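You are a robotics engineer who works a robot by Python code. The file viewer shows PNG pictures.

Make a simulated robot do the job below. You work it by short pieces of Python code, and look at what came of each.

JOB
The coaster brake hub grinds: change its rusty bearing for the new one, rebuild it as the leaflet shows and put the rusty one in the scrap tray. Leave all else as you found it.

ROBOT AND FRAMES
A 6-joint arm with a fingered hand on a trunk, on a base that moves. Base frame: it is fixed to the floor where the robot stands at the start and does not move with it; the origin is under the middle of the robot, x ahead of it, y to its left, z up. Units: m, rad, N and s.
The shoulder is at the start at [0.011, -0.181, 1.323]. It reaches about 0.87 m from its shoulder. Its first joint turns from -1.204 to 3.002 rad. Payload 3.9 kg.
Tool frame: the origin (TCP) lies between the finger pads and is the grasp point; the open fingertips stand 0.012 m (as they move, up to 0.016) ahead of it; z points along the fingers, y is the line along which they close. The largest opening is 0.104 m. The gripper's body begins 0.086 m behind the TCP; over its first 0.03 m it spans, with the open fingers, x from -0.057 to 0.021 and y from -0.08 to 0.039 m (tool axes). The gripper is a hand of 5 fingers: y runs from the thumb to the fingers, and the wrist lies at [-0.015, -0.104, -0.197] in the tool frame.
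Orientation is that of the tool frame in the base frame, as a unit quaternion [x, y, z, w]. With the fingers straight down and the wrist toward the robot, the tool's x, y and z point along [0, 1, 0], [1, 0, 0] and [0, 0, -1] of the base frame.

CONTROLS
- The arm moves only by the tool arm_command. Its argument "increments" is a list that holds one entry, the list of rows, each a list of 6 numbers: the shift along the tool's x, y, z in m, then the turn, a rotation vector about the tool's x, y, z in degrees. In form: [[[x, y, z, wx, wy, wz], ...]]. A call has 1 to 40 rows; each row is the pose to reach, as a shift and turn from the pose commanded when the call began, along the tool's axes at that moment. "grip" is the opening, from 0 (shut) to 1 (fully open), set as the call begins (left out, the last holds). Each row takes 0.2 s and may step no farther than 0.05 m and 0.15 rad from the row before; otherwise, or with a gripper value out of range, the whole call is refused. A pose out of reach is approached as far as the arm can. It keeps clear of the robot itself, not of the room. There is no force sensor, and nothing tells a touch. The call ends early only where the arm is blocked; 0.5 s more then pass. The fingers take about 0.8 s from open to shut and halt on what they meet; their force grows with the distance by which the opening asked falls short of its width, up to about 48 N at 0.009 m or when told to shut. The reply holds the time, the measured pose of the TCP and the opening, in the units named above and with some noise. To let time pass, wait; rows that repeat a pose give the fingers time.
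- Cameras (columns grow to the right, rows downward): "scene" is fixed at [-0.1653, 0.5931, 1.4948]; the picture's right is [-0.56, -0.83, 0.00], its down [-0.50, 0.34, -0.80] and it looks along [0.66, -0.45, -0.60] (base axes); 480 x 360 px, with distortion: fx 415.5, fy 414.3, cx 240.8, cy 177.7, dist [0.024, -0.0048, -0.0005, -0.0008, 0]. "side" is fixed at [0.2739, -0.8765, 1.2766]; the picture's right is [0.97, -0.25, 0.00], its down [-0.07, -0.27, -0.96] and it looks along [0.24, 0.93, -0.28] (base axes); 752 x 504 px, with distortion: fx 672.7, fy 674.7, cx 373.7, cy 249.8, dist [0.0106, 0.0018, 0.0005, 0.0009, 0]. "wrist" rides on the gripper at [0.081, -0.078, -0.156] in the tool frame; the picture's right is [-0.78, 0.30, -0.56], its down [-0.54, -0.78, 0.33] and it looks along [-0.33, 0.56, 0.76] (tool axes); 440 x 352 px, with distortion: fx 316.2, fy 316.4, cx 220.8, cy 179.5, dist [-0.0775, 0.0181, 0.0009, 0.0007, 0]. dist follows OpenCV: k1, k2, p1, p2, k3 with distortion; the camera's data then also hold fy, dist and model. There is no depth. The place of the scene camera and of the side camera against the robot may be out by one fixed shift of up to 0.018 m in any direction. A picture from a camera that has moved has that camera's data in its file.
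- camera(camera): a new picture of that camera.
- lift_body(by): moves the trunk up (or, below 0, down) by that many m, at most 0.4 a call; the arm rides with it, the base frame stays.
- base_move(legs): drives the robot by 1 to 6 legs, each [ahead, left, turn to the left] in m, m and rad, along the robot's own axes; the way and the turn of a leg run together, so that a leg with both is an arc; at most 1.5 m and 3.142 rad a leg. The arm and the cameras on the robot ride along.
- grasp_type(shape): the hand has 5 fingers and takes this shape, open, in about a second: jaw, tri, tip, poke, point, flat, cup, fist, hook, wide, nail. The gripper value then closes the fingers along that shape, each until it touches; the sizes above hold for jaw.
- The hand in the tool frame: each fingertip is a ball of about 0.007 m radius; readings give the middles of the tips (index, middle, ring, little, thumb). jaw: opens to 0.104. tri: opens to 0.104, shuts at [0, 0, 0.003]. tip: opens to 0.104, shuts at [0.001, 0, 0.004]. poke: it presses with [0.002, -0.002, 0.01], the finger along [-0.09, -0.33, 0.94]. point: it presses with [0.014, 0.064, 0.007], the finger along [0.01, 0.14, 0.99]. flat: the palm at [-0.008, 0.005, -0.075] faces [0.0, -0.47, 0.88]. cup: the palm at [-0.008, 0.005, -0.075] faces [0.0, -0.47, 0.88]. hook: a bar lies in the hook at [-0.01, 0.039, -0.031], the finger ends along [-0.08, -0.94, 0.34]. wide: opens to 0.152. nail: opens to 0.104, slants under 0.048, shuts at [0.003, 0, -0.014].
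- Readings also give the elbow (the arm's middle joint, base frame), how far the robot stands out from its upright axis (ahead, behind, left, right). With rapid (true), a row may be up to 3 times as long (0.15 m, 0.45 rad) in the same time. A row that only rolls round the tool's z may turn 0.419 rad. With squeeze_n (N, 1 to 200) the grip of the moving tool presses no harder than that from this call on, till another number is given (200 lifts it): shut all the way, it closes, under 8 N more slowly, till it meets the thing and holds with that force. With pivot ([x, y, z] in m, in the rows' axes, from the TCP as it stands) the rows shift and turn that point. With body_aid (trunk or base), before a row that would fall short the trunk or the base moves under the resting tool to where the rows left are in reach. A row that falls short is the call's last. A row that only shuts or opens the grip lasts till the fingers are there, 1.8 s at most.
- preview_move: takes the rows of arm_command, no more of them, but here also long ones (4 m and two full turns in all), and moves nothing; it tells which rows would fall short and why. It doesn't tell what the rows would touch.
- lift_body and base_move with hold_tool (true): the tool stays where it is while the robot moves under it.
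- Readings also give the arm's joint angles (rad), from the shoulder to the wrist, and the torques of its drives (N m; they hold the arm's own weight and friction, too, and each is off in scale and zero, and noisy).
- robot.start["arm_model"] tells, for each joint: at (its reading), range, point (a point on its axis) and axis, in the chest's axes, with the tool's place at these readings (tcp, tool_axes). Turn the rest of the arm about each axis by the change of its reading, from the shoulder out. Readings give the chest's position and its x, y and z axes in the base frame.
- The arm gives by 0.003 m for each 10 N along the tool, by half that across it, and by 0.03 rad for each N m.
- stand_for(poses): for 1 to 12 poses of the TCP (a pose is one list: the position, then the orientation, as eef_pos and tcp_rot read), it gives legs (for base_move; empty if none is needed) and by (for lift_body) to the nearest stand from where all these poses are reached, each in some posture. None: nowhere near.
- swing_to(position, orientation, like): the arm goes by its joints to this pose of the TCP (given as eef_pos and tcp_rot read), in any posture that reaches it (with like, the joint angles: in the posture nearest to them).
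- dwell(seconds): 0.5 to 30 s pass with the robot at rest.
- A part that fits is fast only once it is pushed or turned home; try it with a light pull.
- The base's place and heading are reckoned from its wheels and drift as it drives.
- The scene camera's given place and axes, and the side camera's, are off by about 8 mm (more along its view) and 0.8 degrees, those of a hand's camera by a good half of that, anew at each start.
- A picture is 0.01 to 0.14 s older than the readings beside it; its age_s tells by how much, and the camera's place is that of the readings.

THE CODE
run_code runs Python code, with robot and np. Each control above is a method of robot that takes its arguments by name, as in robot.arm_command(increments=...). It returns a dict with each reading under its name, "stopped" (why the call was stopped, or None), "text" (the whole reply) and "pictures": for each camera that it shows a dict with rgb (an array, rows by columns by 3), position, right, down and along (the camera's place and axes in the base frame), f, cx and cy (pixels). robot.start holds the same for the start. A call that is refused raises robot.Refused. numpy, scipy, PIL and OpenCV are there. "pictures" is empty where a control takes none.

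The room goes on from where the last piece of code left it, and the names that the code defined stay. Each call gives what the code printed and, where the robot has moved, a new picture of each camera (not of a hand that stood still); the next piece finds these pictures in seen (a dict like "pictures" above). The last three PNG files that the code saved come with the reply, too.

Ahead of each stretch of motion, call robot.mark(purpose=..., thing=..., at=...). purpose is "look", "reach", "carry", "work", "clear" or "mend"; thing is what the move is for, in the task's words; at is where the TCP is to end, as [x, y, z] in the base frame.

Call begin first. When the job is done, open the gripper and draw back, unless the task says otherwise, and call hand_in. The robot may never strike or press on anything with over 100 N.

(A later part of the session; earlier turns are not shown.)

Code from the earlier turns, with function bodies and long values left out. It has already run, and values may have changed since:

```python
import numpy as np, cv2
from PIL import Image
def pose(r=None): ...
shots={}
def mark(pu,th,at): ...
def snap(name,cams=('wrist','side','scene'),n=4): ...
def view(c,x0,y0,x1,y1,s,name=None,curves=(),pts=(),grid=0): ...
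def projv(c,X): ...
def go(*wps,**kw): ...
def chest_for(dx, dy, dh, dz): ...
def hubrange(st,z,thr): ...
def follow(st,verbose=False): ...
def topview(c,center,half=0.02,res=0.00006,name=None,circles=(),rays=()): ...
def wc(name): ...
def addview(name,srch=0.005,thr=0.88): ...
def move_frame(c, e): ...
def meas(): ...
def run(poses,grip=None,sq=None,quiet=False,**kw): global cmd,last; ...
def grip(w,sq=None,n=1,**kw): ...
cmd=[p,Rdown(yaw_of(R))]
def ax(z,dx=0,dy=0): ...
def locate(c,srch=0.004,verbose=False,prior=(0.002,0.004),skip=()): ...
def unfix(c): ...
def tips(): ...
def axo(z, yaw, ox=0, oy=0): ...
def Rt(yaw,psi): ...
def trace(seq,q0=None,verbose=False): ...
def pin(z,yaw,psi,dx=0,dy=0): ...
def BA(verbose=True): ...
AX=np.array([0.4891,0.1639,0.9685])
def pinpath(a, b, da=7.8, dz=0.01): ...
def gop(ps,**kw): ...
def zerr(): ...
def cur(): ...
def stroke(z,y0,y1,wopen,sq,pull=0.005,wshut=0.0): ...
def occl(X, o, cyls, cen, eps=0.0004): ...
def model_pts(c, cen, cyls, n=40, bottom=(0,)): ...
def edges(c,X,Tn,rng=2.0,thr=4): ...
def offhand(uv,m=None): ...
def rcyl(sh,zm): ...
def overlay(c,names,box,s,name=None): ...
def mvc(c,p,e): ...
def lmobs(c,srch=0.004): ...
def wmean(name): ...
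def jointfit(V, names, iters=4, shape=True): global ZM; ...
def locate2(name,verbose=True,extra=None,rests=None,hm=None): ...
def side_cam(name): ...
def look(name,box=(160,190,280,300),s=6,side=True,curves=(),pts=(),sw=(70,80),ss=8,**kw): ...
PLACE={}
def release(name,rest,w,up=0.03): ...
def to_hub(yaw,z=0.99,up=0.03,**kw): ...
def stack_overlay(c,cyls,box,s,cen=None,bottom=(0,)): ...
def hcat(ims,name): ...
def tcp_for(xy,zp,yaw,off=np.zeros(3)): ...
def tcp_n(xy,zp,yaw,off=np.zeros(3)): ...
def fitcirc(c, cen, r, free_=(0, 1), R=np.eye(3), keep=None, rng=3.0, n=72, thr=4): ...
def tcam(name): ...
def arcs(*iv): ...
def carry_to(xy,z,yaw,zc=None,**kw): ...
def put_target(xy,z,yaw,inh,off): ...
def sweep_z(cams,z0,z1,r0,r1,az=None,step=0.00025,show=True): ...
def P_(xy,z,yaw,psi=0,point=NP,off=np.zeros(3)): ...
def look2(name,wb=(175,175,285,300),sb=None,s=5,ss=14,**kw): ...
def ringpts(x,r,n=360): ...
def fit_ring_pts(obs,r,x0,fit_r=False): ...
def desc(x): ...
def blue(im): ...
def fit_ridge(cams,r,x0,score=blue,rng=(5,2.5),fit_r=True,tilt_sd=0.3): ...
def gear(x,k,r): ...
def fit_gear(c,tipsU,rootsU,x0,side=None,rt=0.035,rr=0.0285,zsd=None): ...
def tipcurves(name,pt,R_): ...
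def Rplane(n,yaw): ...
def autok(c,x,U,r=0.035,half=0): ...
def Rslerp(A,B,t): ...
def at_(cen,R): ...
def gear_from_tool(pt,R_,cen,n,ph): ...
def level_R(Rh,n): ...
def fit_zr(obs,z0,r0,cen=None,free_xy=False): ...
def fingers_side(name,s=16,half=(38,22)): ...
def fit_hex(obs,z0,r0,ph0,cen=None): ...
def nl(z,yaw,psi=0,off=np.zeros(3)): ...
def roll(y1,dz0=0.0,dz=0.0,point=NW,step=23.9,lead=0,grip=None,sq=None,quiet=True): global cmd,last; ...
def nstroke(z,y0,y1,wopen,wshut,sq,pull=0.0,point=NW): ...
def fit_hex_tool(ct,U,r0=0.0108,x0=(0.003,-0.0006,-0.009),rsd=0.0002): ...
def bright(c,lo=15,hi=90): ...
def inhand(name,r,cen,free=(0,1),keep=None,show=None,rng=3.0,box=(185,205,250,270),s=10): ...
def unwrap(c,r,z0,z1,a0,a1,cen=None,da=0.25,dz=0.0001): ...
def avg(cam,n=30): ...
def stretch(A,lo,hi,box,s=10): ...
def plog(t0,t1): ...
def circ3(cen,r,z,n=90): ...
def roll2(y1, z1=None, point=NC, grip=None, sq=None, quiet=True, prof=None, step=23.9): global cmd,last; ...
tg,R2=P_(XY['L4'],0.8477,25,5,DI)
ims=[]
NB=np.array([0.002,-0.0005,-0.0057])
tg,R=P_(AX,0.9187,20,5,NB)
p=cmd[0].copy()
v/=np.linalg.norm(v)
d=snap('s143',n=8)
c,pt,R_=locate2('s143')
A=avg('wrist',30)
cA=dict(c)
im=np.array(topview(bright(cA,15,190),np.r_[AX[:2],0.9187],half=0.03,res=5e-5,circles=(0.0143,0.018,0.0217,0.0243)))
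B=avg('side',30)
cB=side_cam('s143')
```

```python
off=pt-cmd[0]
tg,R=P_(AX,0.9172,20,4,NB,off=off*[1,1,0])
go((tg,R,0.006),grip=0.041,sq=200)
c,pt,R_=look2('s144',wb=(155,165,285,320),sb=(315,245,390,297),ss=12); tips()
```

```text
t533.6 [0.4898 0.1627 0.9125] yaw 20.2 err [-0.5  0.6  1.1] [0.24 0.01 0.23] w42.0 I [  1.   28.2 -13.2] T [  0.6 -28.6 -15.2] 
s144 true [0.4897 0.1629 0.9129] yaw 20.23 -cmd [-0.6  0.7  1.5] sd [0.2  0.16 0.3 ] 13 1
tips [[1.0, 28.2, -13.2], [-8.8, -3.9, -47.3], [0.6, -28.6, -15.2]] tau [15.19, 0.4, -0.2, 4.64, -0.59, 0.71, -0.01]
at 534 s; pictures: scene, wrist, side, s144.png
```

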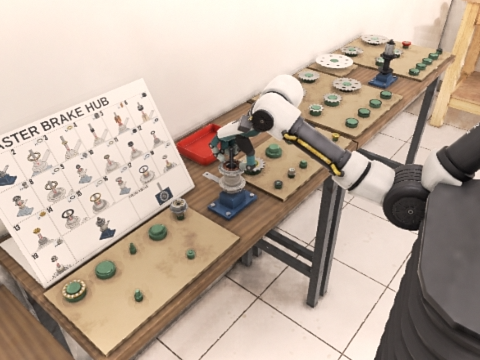

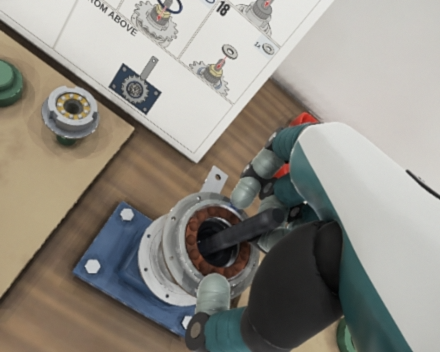

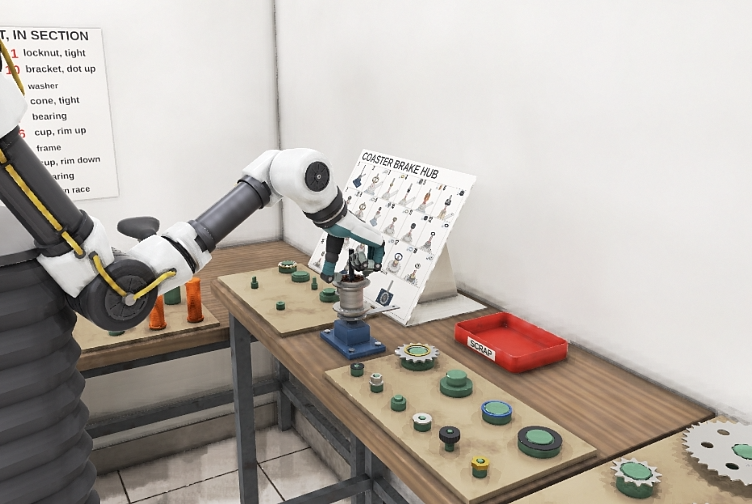

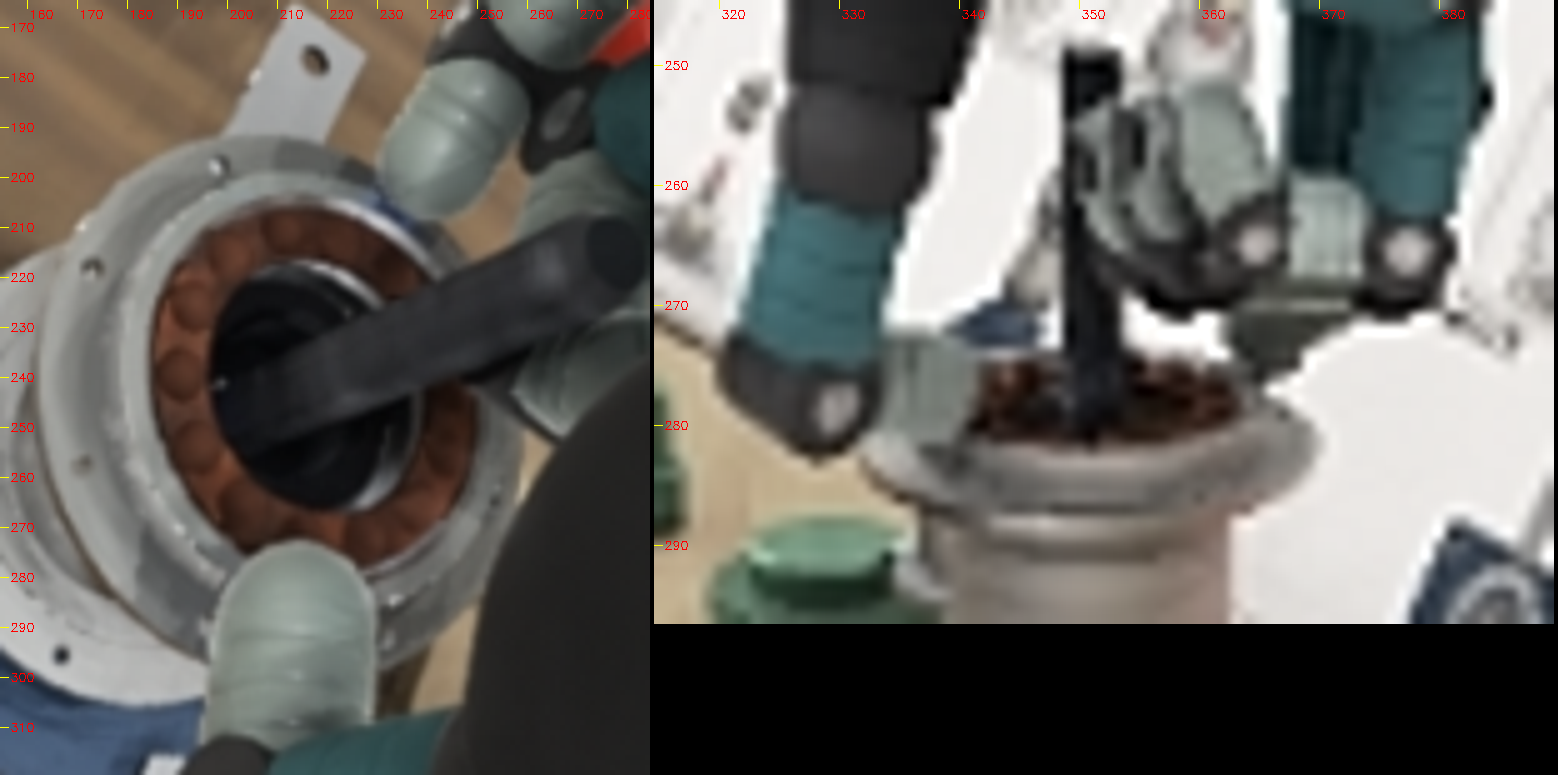

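```python
p=cmd[0].copy(); go((p-[0,0,0.0008],R)); grip(0.030,4)
c,pt,R_=look2('s145',wb=(155,165,285,320),sb=(315,245,390,297),ss=12); tips()
```

```text
t534.1 [0.4902 0.1622 0.9107] yaw 20.3 err [-0.1  0.1  0.1] [0.26 0.1  0.26] w42.3 I [  0.6  27.6 -13.8] T [  1.1 -27.8 -14.7] 
t534.8 [0.4911 0.1624 0.9118] yaw 20.2 err [0.8 0.2 1.2] [0.22 0.06 0.16] w41.6 I [  2.4  27.9 -14.6] T [  2.  -26.1 -16.5] 
s145 true [0.4905 0.1631 0.912 ] yaw 20.22 -cmd [0.2 0.9 1.4] sd [0.21 0.17 0.26] 13 1
tips [[2.4, 27.9, -14.6], [-9.4, -3.7, -49.6], [2.0, -26.1, -16.5]] tau [15.08, -0.1, -0.02, 4.53, -0.52, 0.52, -0.01]
at 535 s; pictures: scene, wrist, side, s145.png
```

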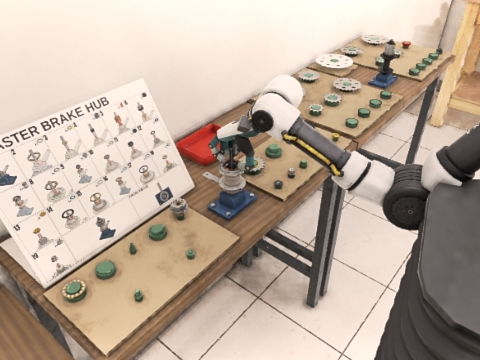

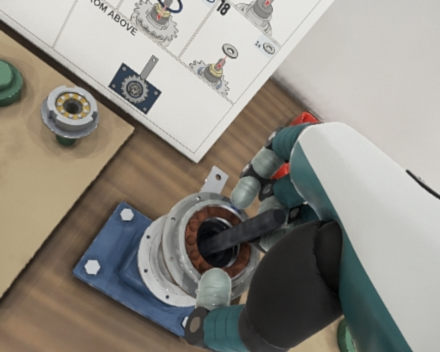

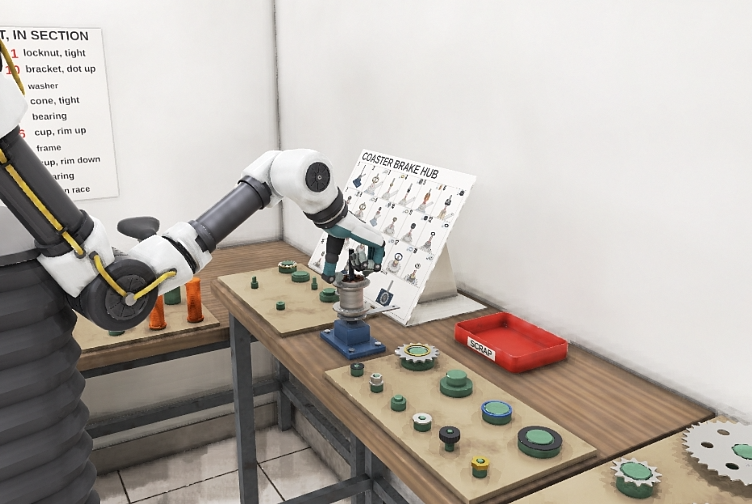

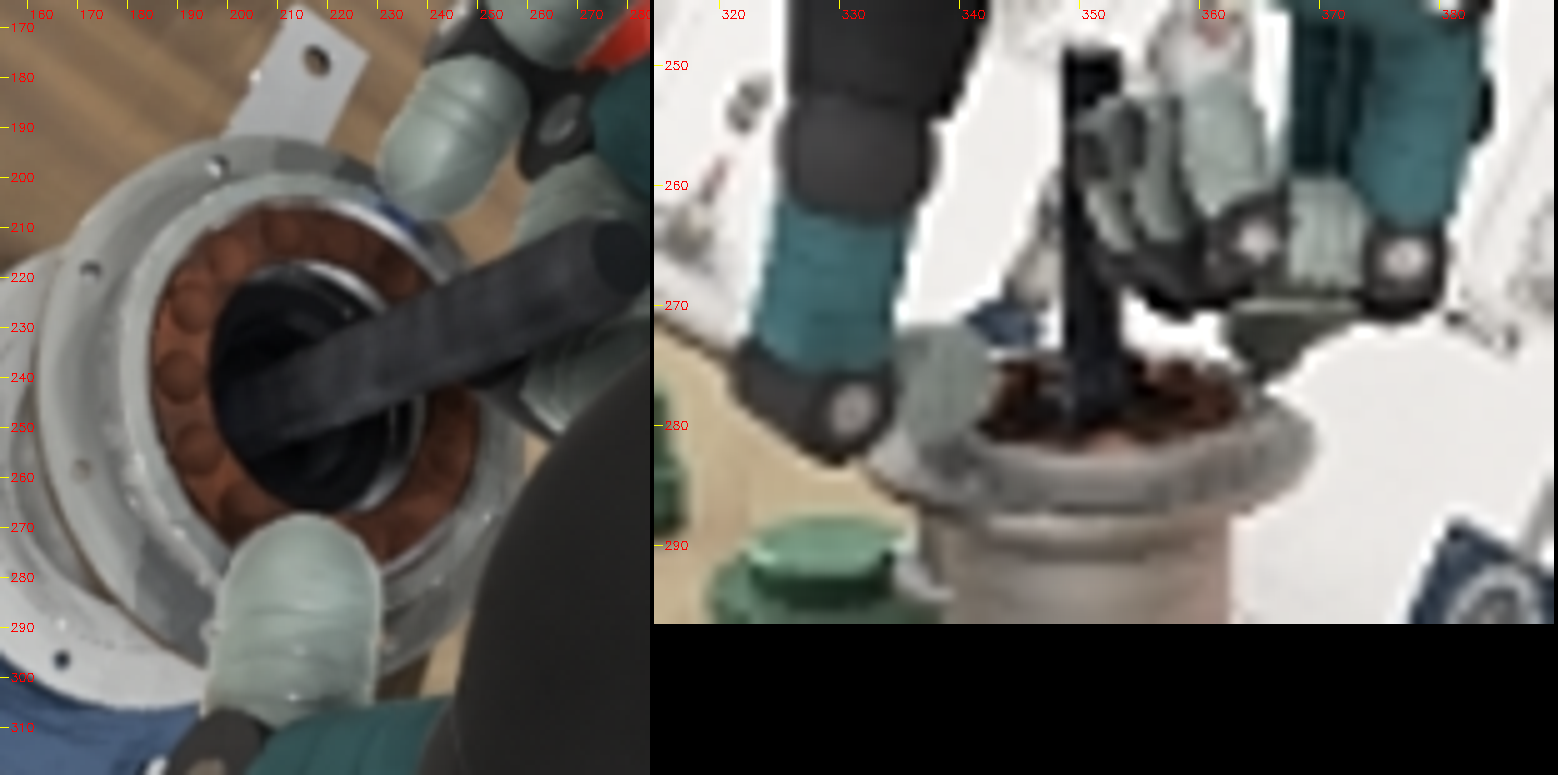

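```python
rows=[]
for n in ['s143','s144','s145']:
    cd=side_cam(n); cc_,p_,R_x=locate2(n,verbose=False); T=p_+np.array(shots[n]['state']['fingertips'])[[0,4]]@R_x.T
    print(n,[(round(np.linalg.norm(t[:2]-AX[:2])*1e3,1),round(t[2],4)) for t in T])
    rows.append(view(cd,318,262,384,288,20,pts=list(T),curves=[(circ3(AX,0.0252,0.9187,70),(255,0,0)),(circ3(AX,0.0213,0.9197,70),(255,255,0))]))
Image.fromarray(np.vstack(rows[1:])).save('a.png')
hcat([view(bright(tcam(n),15,180),185,185,260,295,9,grid=10) for n in ['s144','s145']],'b.png')
```

```text
s143 [(np.float64(29.9), np.float64(0.9415)), (np.float64(29.7), np.float64(0.9437))]
s144 [(np.float64(28.4), np.float64(0.9261)), (np.float64(28.5), np.float64(0.928))]
s145 [(np.float64(29.0), np.float64(0.9267)), (np.float64(25.0), np.float64(0.9286))]
at 535 s; pictures: a.png, b.png
```

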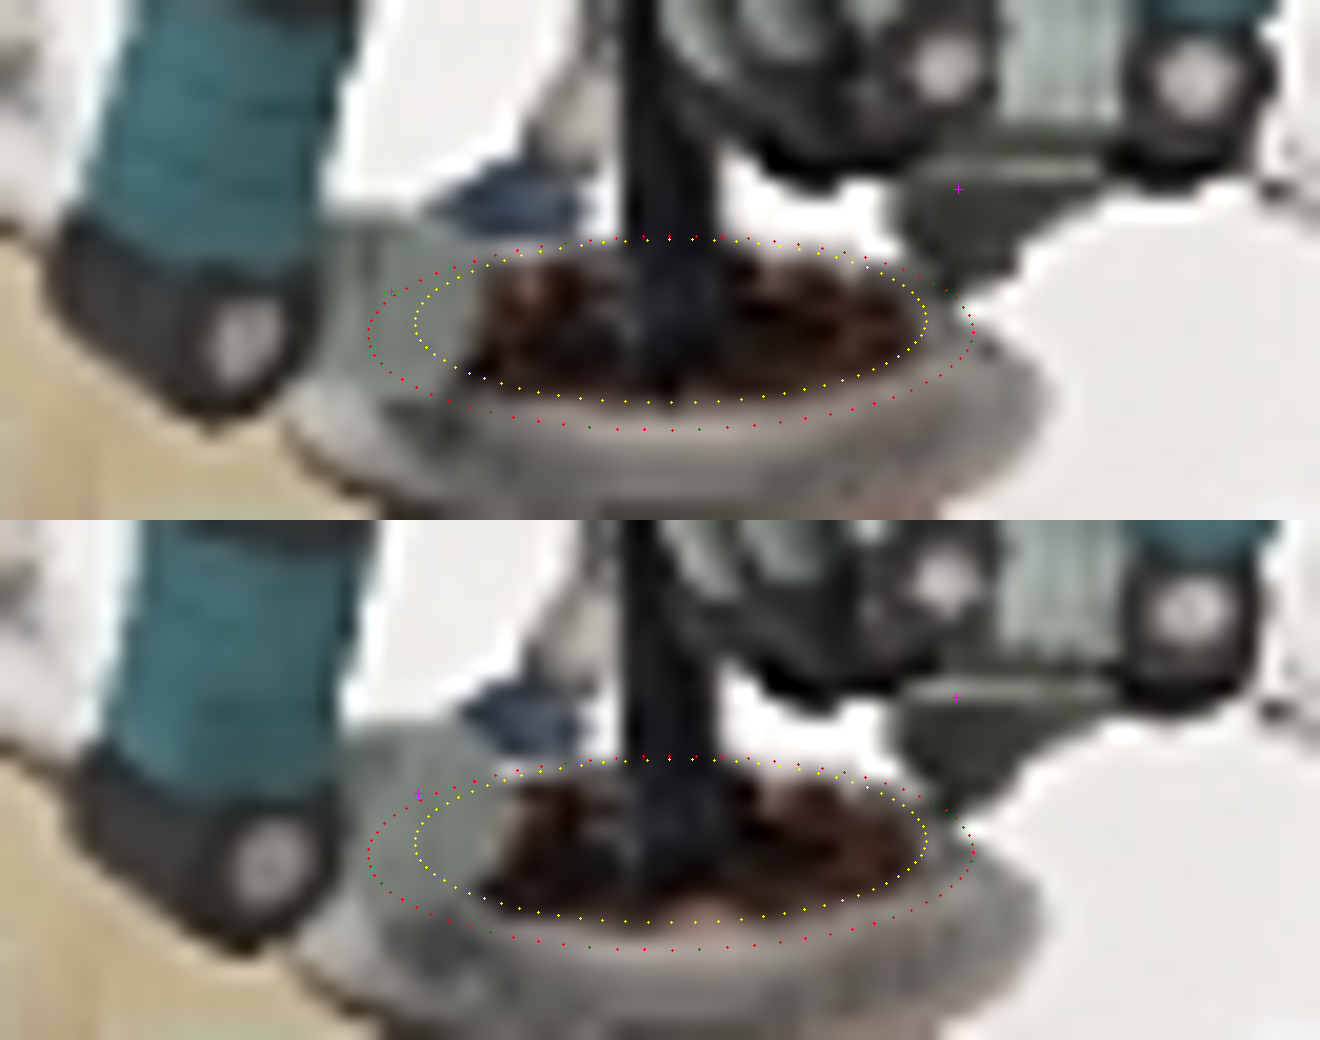

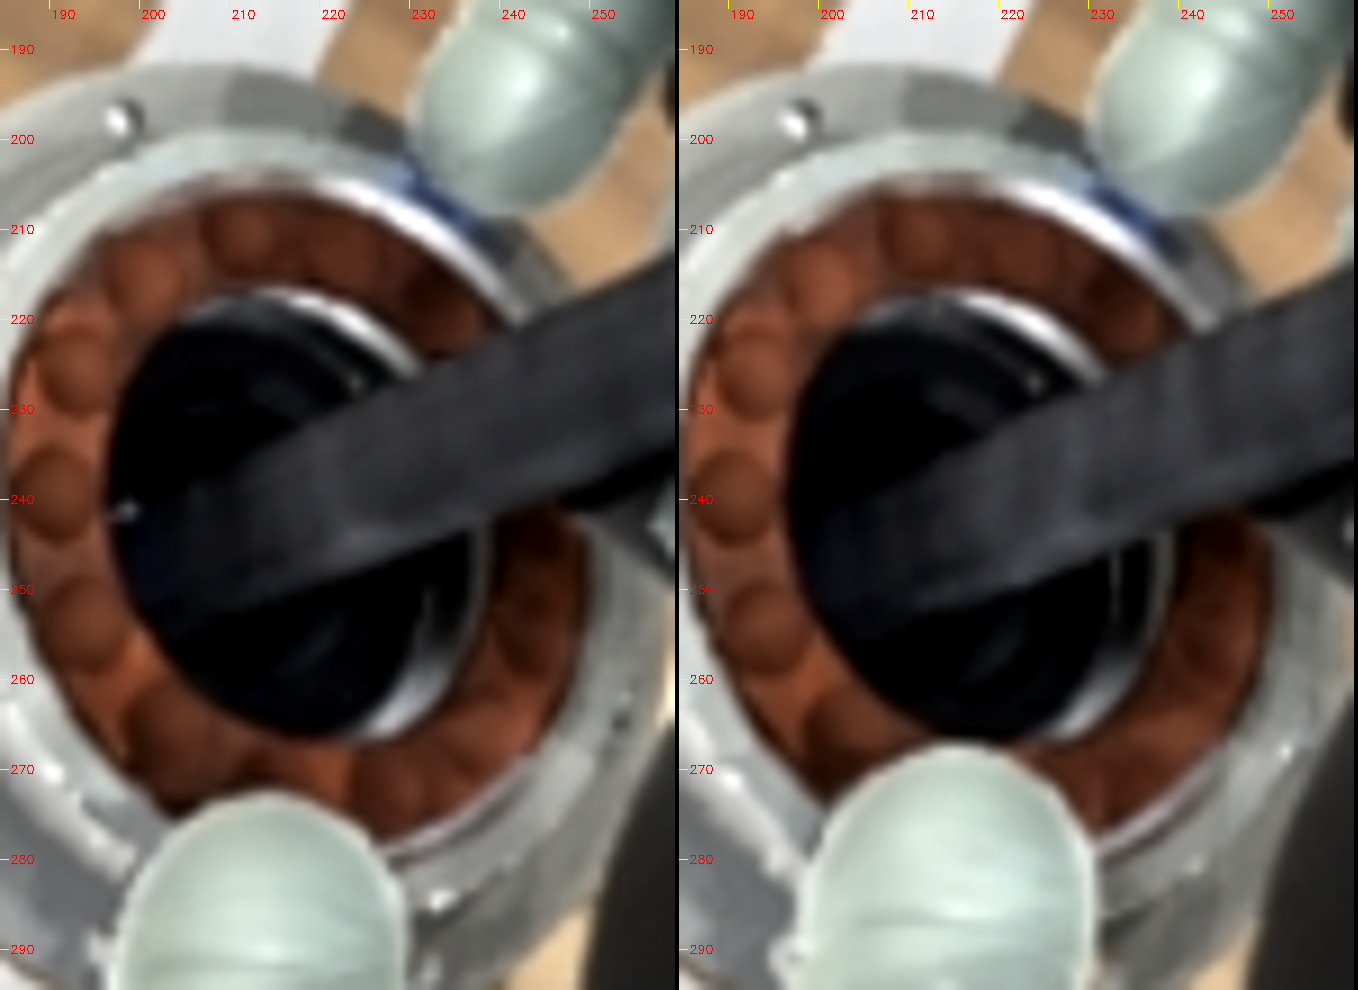

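```python
p=cmd[0].copy(); go((p+[0,0,0.0012]-R[:,1]*0.0008,R),grip=0.030,sq=5); grip(0.030,5)
c,pt,R_=look2('s146',wb=(155,165,285,320),sb=(315,245,390,297),ss=12); tips()
def tipw(n):
    cc_,p_,R_x=locate2(n,verbose=False); T=p_+np.array(shots[n]['state']['fingertips'])[[0,4]]@R_x.T
    print(n,[(float(round(np.linalg.norm(t[:2]-AX[:2])*1e3,1)),float(round(t[2],4))) for t in T])
tipw('s146')
```

```text
t535.6 [0.4902 0.1615 0.9122] yaw 20.2 err [ 0.6 -0.4  0.4] [0.2  0.04 0.17] w39.2 I [  0.8  27.1 -13.8] T [  2.4 -26.1 -15.6] 
t536.1 [0.4903 0.1615 0.9122] yaw 20.2 err [ 0.7 -0.4  0.4] [0.19 0.06 0.17] w38.7 I [  2.9  26.9 -13.1] T [  2.4 -26.1 -15.6] 
s146 true [0.4904 0.1626 0.9121] yaw 20.21 -cmd [0.9 0.7 0.3] sd [0.22 0.19 0.31] 13 1
tips [[2.9, 26.9, -13.1], [-9.4, -3.3, -56.7], [2.4, -26.1, -15.6]] tau [14.83, 0.01, -0.13, 4.87, -0.6, 0.36, -0.02]
s146 [(27.7, 0.9254), (25.3, 0.9279)]
at 538 s; pictures: scene, wrist, side, s146.png
```

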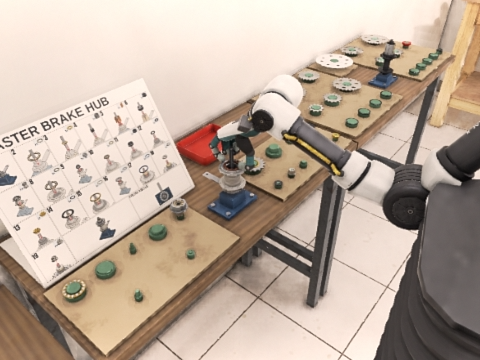

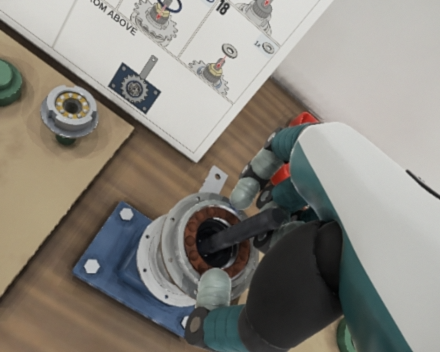

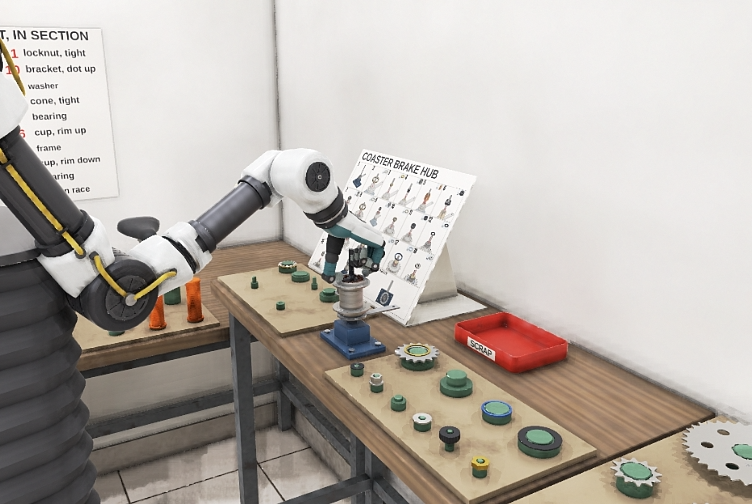

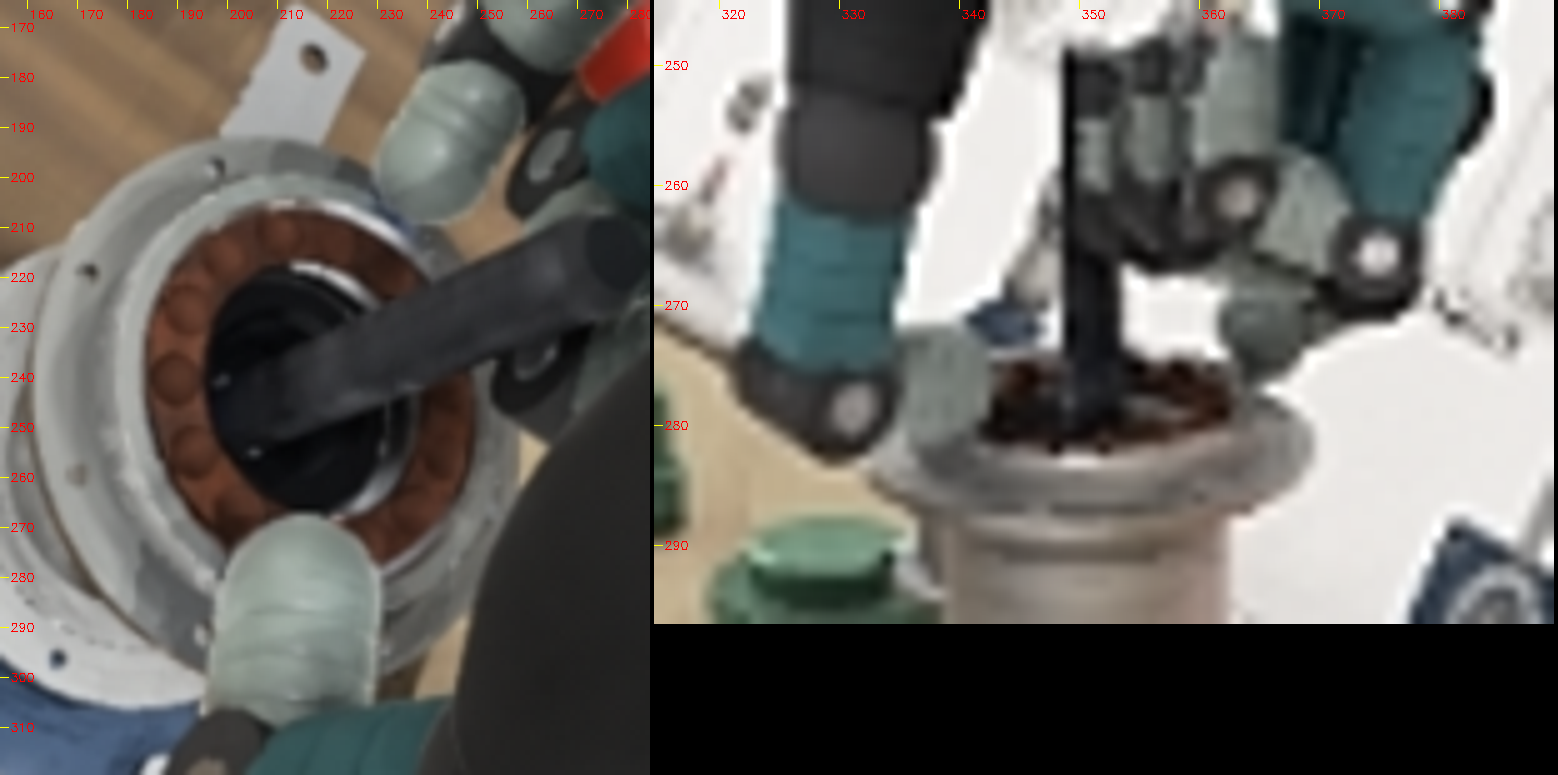

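```python
mark('mend','rusty bearing',cmd[0])
off=np.array([0.0005,0.0007,0])
tg,R=P_(AX,0.9178,20,4,np.array([0.002,0.0006,-0.0057]),off=off)
grip(0.0435,200,quiet=True)
go((tg+[0,0,0.005],R,0.006),quiet=True); grip(0.0395,200)
c,pt,R_=look2('s147',wb=(155,165,285,320),sb=(315,245,390,297),ss=12); tips(); tipw('s147')
```

```text
t540.1 [0.4882 0.1613 0.9177] yaw 20.2 err [-0.4 -0.2  0.7] [0.21 0.06 0.18] w38.4 I [  1.   27.3 -14.1] T [  1.1 -27.  -15.4] 
s147 true [0.4887 0.1615 0.9163] yaw 20.24 -cmd [ 0.1  0.1 -0.7] sd [0.19 0.16 0.27] 13 1
tips [[1.0, 27.3, -14.1], [-9.5, -3.7, -47.3], [1.1, -27.0, -15.4]] tau [17.06, 0.02, -0.01, 5.66, -0.71, 0.94, 0.01]
s147 [(26.2, 0.9304), (28.2, 0.9318)]
at 540 s; pictures: scene, wrist, side, s147.png
```

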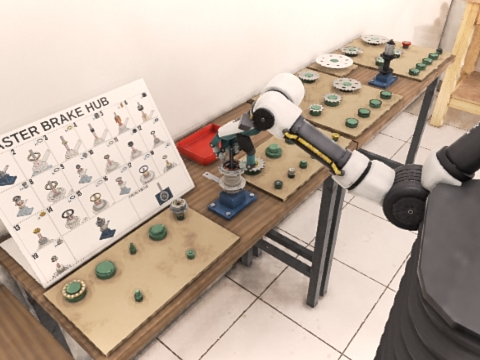

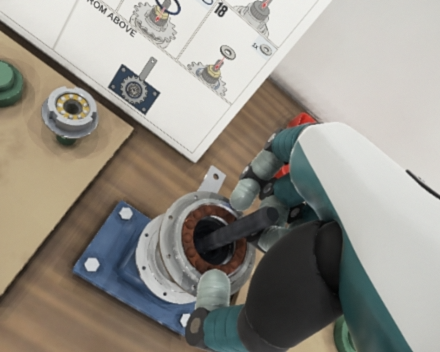

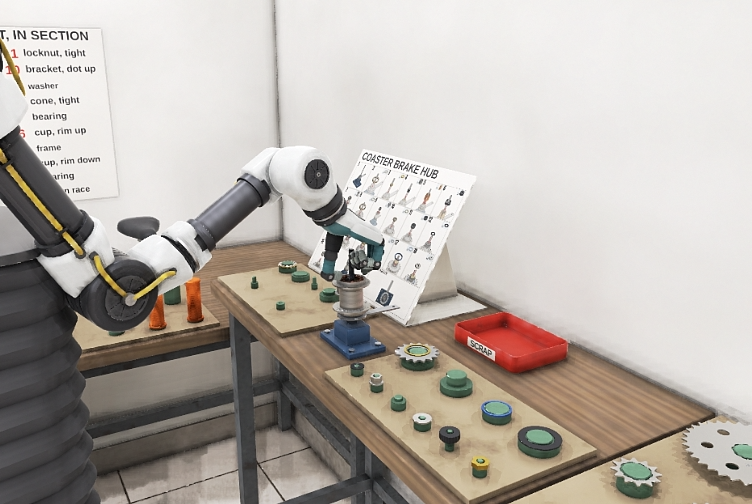

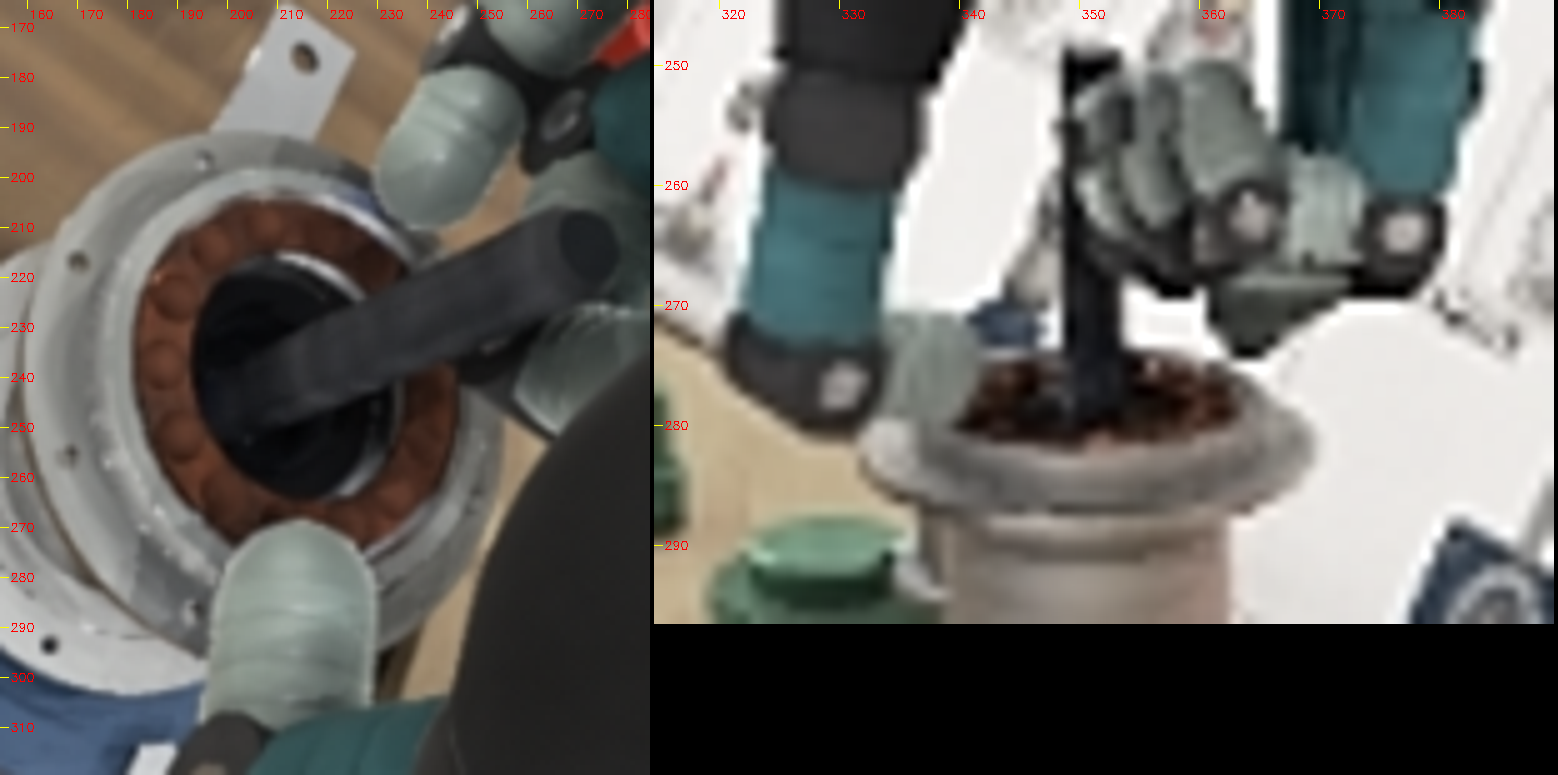

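```python
mark('reach','rusty bearing',tg)
go((tg-[0,0,0.0006],R,0.006)); grip(0.030,5)
c,pt,R_=look2('s148',wb=(155,165,285,320),sb=(315,245,390,297),ss=12); tips(); tipw('s148')
```

```text
t540.8 [0.4896 0.1605 0.9124] yaw 20.2 err [ 1. -1.  1.] [ 0.34 -0.1   0.18] w39.2 I [  1.   27.3 -14.1] T [  2.5 -27.5 -15.2] 
t541.6 [0.4889 0.1626 0.9127] yaw 20.2 err [0.3 1.1 1.4] [ 0.28 -0.    0.22] w35.7 I [  2.2  23.7 -14.6] T [  0.7 -25.7 -14.4] 
s148 true [0.4886 0.1616 0.9124] yaw 20.23 -cmd [0.  0.1 1. ] sd [0.21 0.17 0.27] 13 1
tips [[2.2, 23.7, -14.6], [-9.4, -4.2, -50.9], [0.7, -25.7, -14.4]] tau [15.15, -0.58, -0.2, 4.76, -0.55, 0.39, -0.01]
s148 [(22.4, 0.9272), (27.1, 0.9268)]
at 542 s; pictures: scene, wrist, side, s148.png
```

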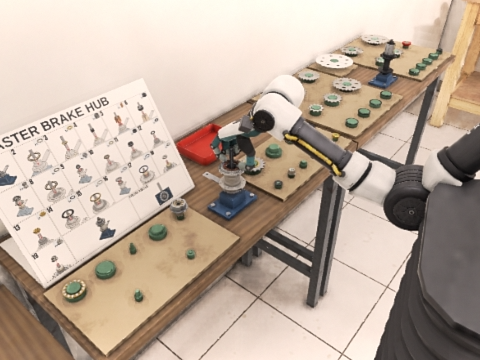

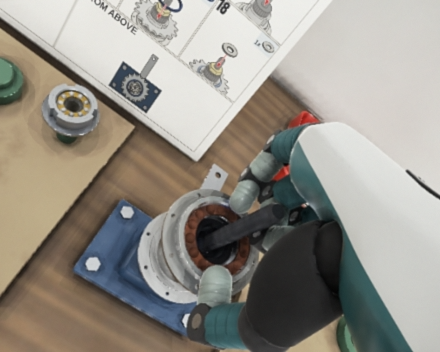

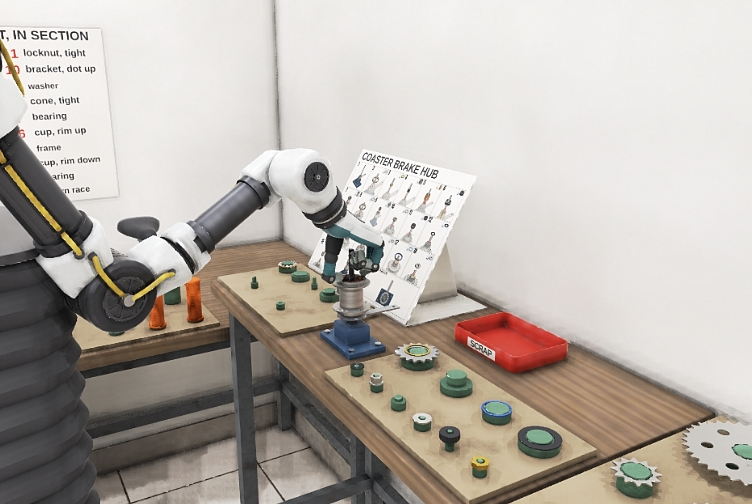

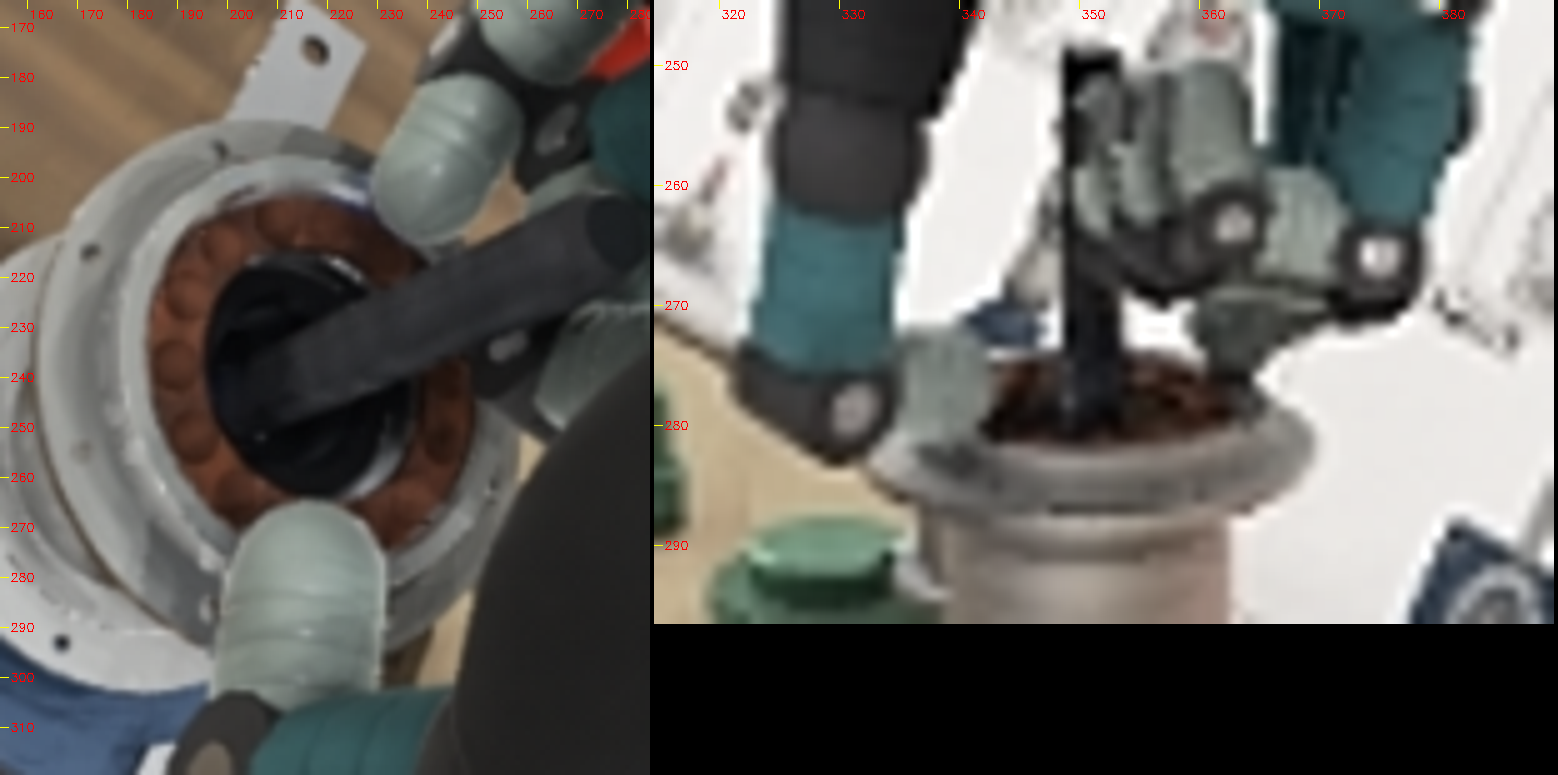

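```python
mark('carry','rusty bearing',[0.70,0.085,0.83])
p=cmd[0].copy(); go((p+[0,0,0.011],R,0.003))
c,pt,R_=look2('s149',wb=(155,165,285,320),sb=(315,245,390,297),ss=12); tips(); tipw('s149')
```

```text
t542.8 [0.4884 0.1612 0.9212] yaw 20.2 err [-0.2 -0.2 -1.2] [0.26 0.03 0.19] w30.3 I [  3.   21.7 -14.3] T [  0.6 -22.8 -15.1] 
s149 true [0.4882 0.1618 0.9218] yaw 20.24 -cmd [-0.4  0.3 -0.6] sd [0.21 0.18 0.31] 13 1
tips [[3.0, 21.7, -14.3], [-9.0, -4.5, -48.1], [0.6, -22.8, -15.1]] tau [17.43, -0.55, -0.02, 5.66, -0.74, 0.86, 0.0]
s149 [(20.1, 0.9362), (24.5, 0.9369)]
at 543 s; pictures: scene, wrist, side, s149.png
```

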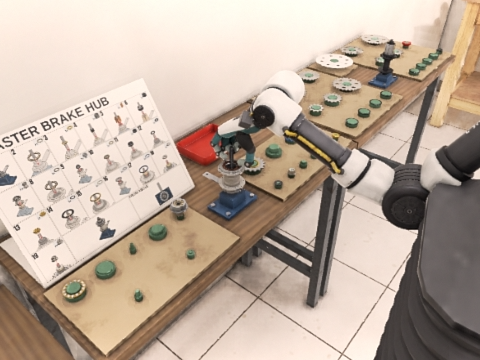

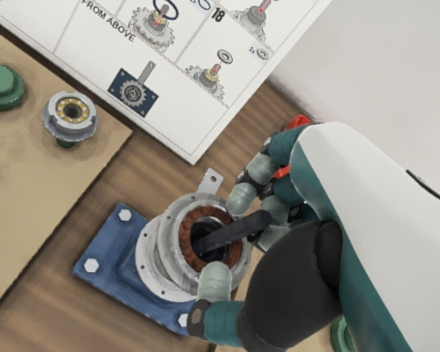

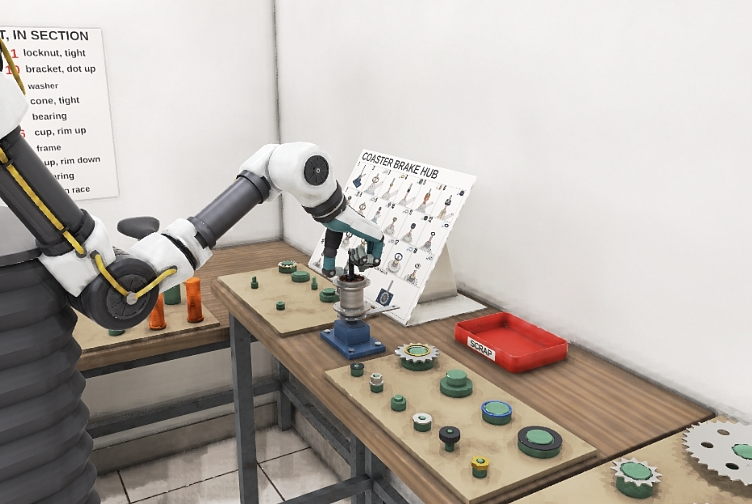

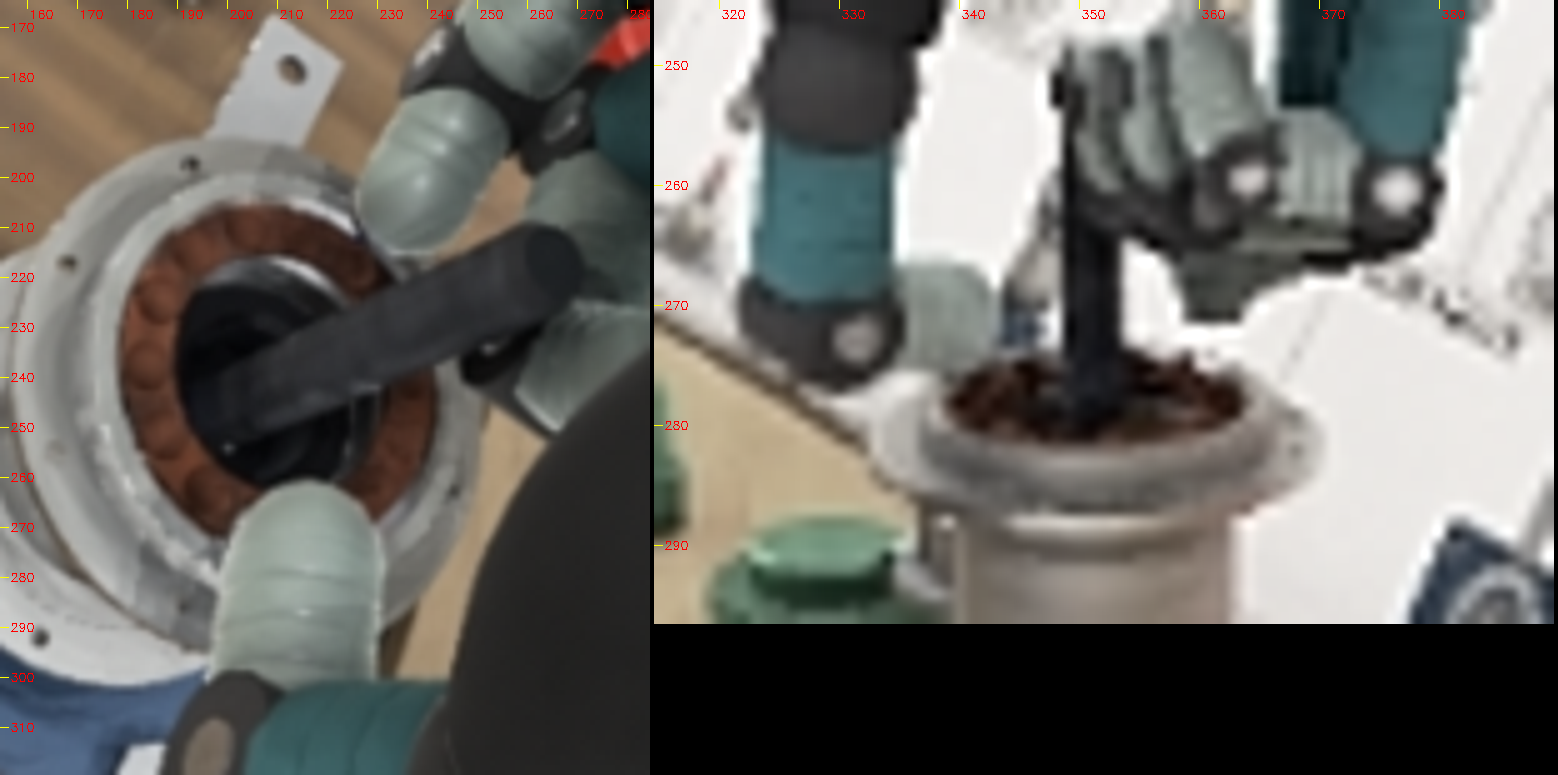

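```python
d=snap('s150',n=16)
rows=[]
for n in ['s150','s147','s143','s129']:
    cd=side_cam(n); cc_,p_,R_x=locate2(n,verbose=False); ft=np.array(shots[n]['state']['fingertips'])
    row=[]
    for i,sg in ((4,-1),(0,1)):
        t=ft[i]; cur_=[]
        for dy,col in ((0.0,(255,0,0)),(0.0055,(255,255,0))):
            L=np.array([[t[0]+x,t[1]-sg*dy,t[2]+0.0085] for x in np.linspace(-0.004,0.004,9)]); cur_.append((p_+L@R_x.T,col))
        u=projv(cd,p_+R_x@t).round().astype(int)
        im=view(cd,u[0]-11,u[1]-7,u[0]+11,u[1]+9,22,pts=[p_+R_x@t],curves=cur_); cv2.putText(im,n,(5,15),0,0.5,(255,0,0),1); row.append(im)
    ct=tcam(n); row.append(cv2.resize(view(bright(ct,15,180),215,180,265,225,8,pts=[ft[0]],curves=[(np.array([[ft[0][0]+x,ft[0][1]-dy,ft[0][2]+0.0085] for x in np.linspace(-0.004,0.004,9)]),col) for dy,col in ((0.0,(255,0,0)),(0.0055,(255,255,0)))]),(400,352)))
    rows.append(np.hstack(row))
Image.fromarray(np.vstack(rows)).save('a.png')
```

```text
at 543 s; pictures: a.png
```

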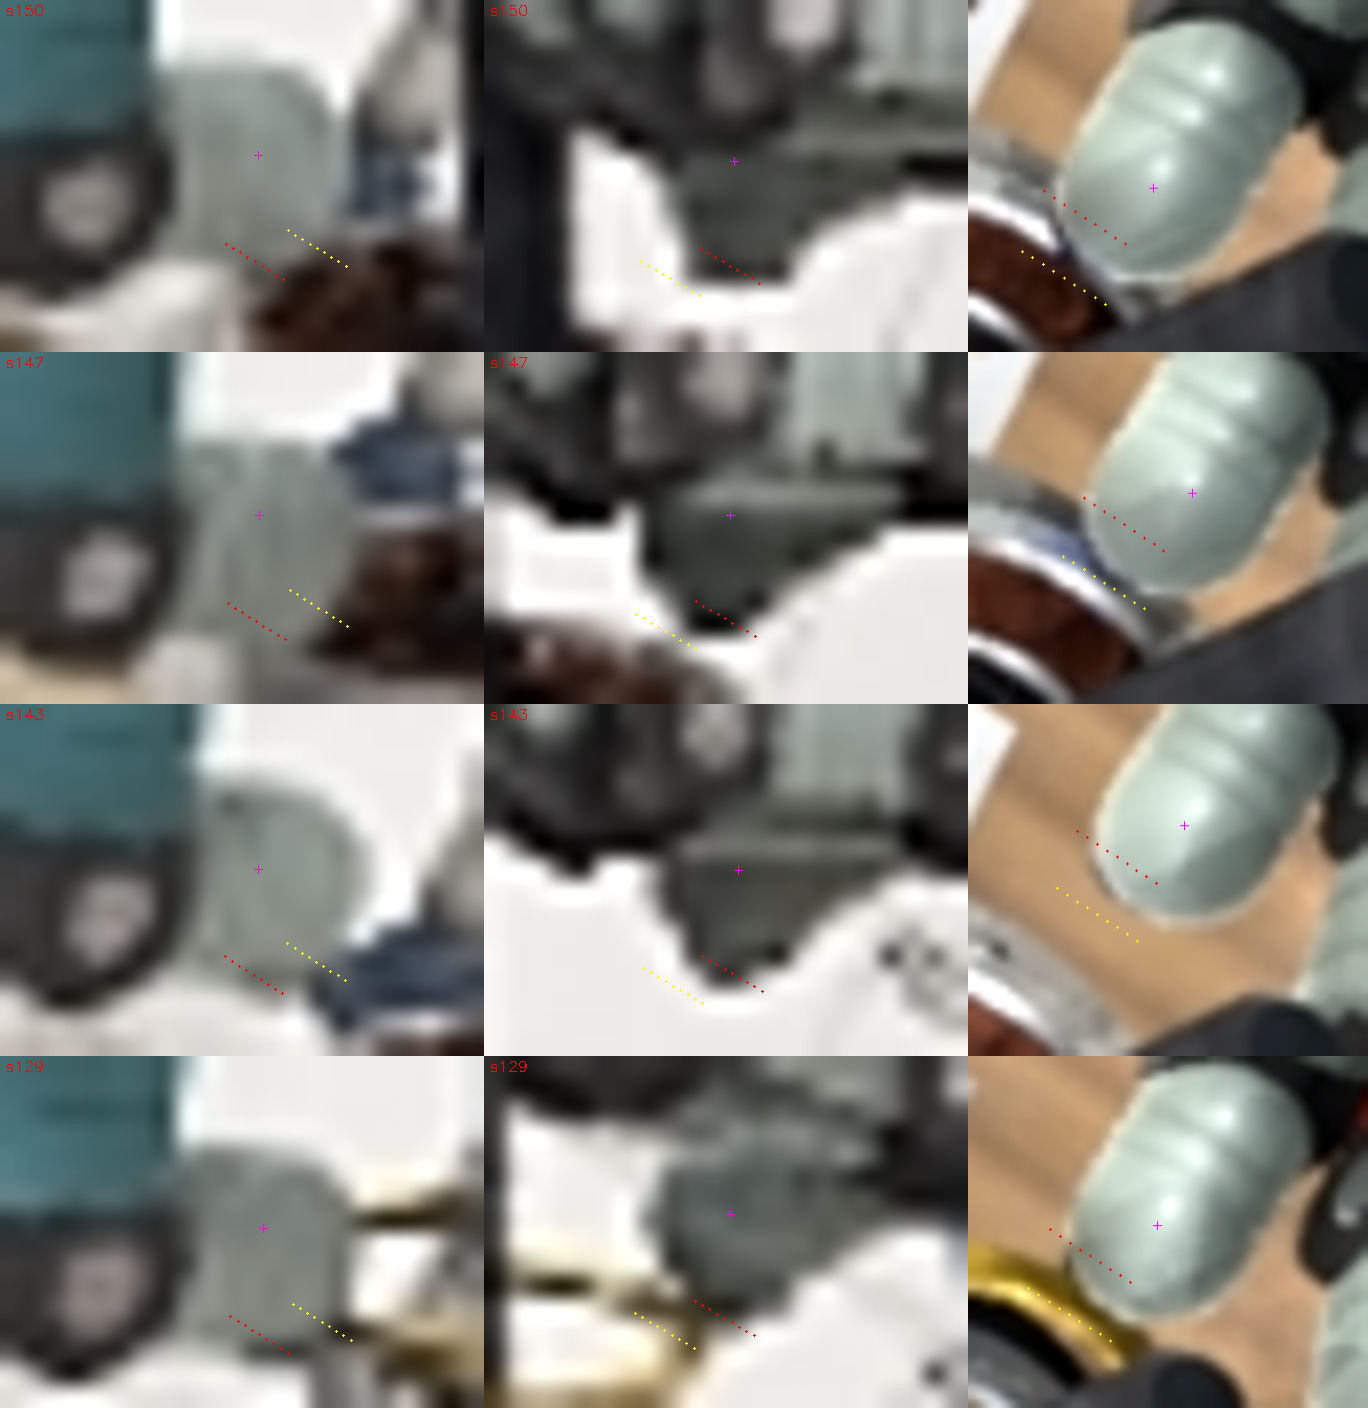

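```python
ims=[]
for n in ['s143','s145','s146','s147','s148','s150']:
    cc_=locate2(n,verbose=False)[0]
    im=np.array(topview(bright(cc_,15,190),np.r_[AX[:2],0.9187],half=0.027,res=1.1e-4,circles=(0.0143,0.022,0.0252)))
    cv2.putText(im,n,(5,25),0,0.6,(0,255,0),2); ims.append(im)
Image.fromarray(np.vstack([np.hstack(ims[:3]),np.hstack(ims[3:])])).save('a.png')
```

```text
at 543 s; pictures: a.png
```

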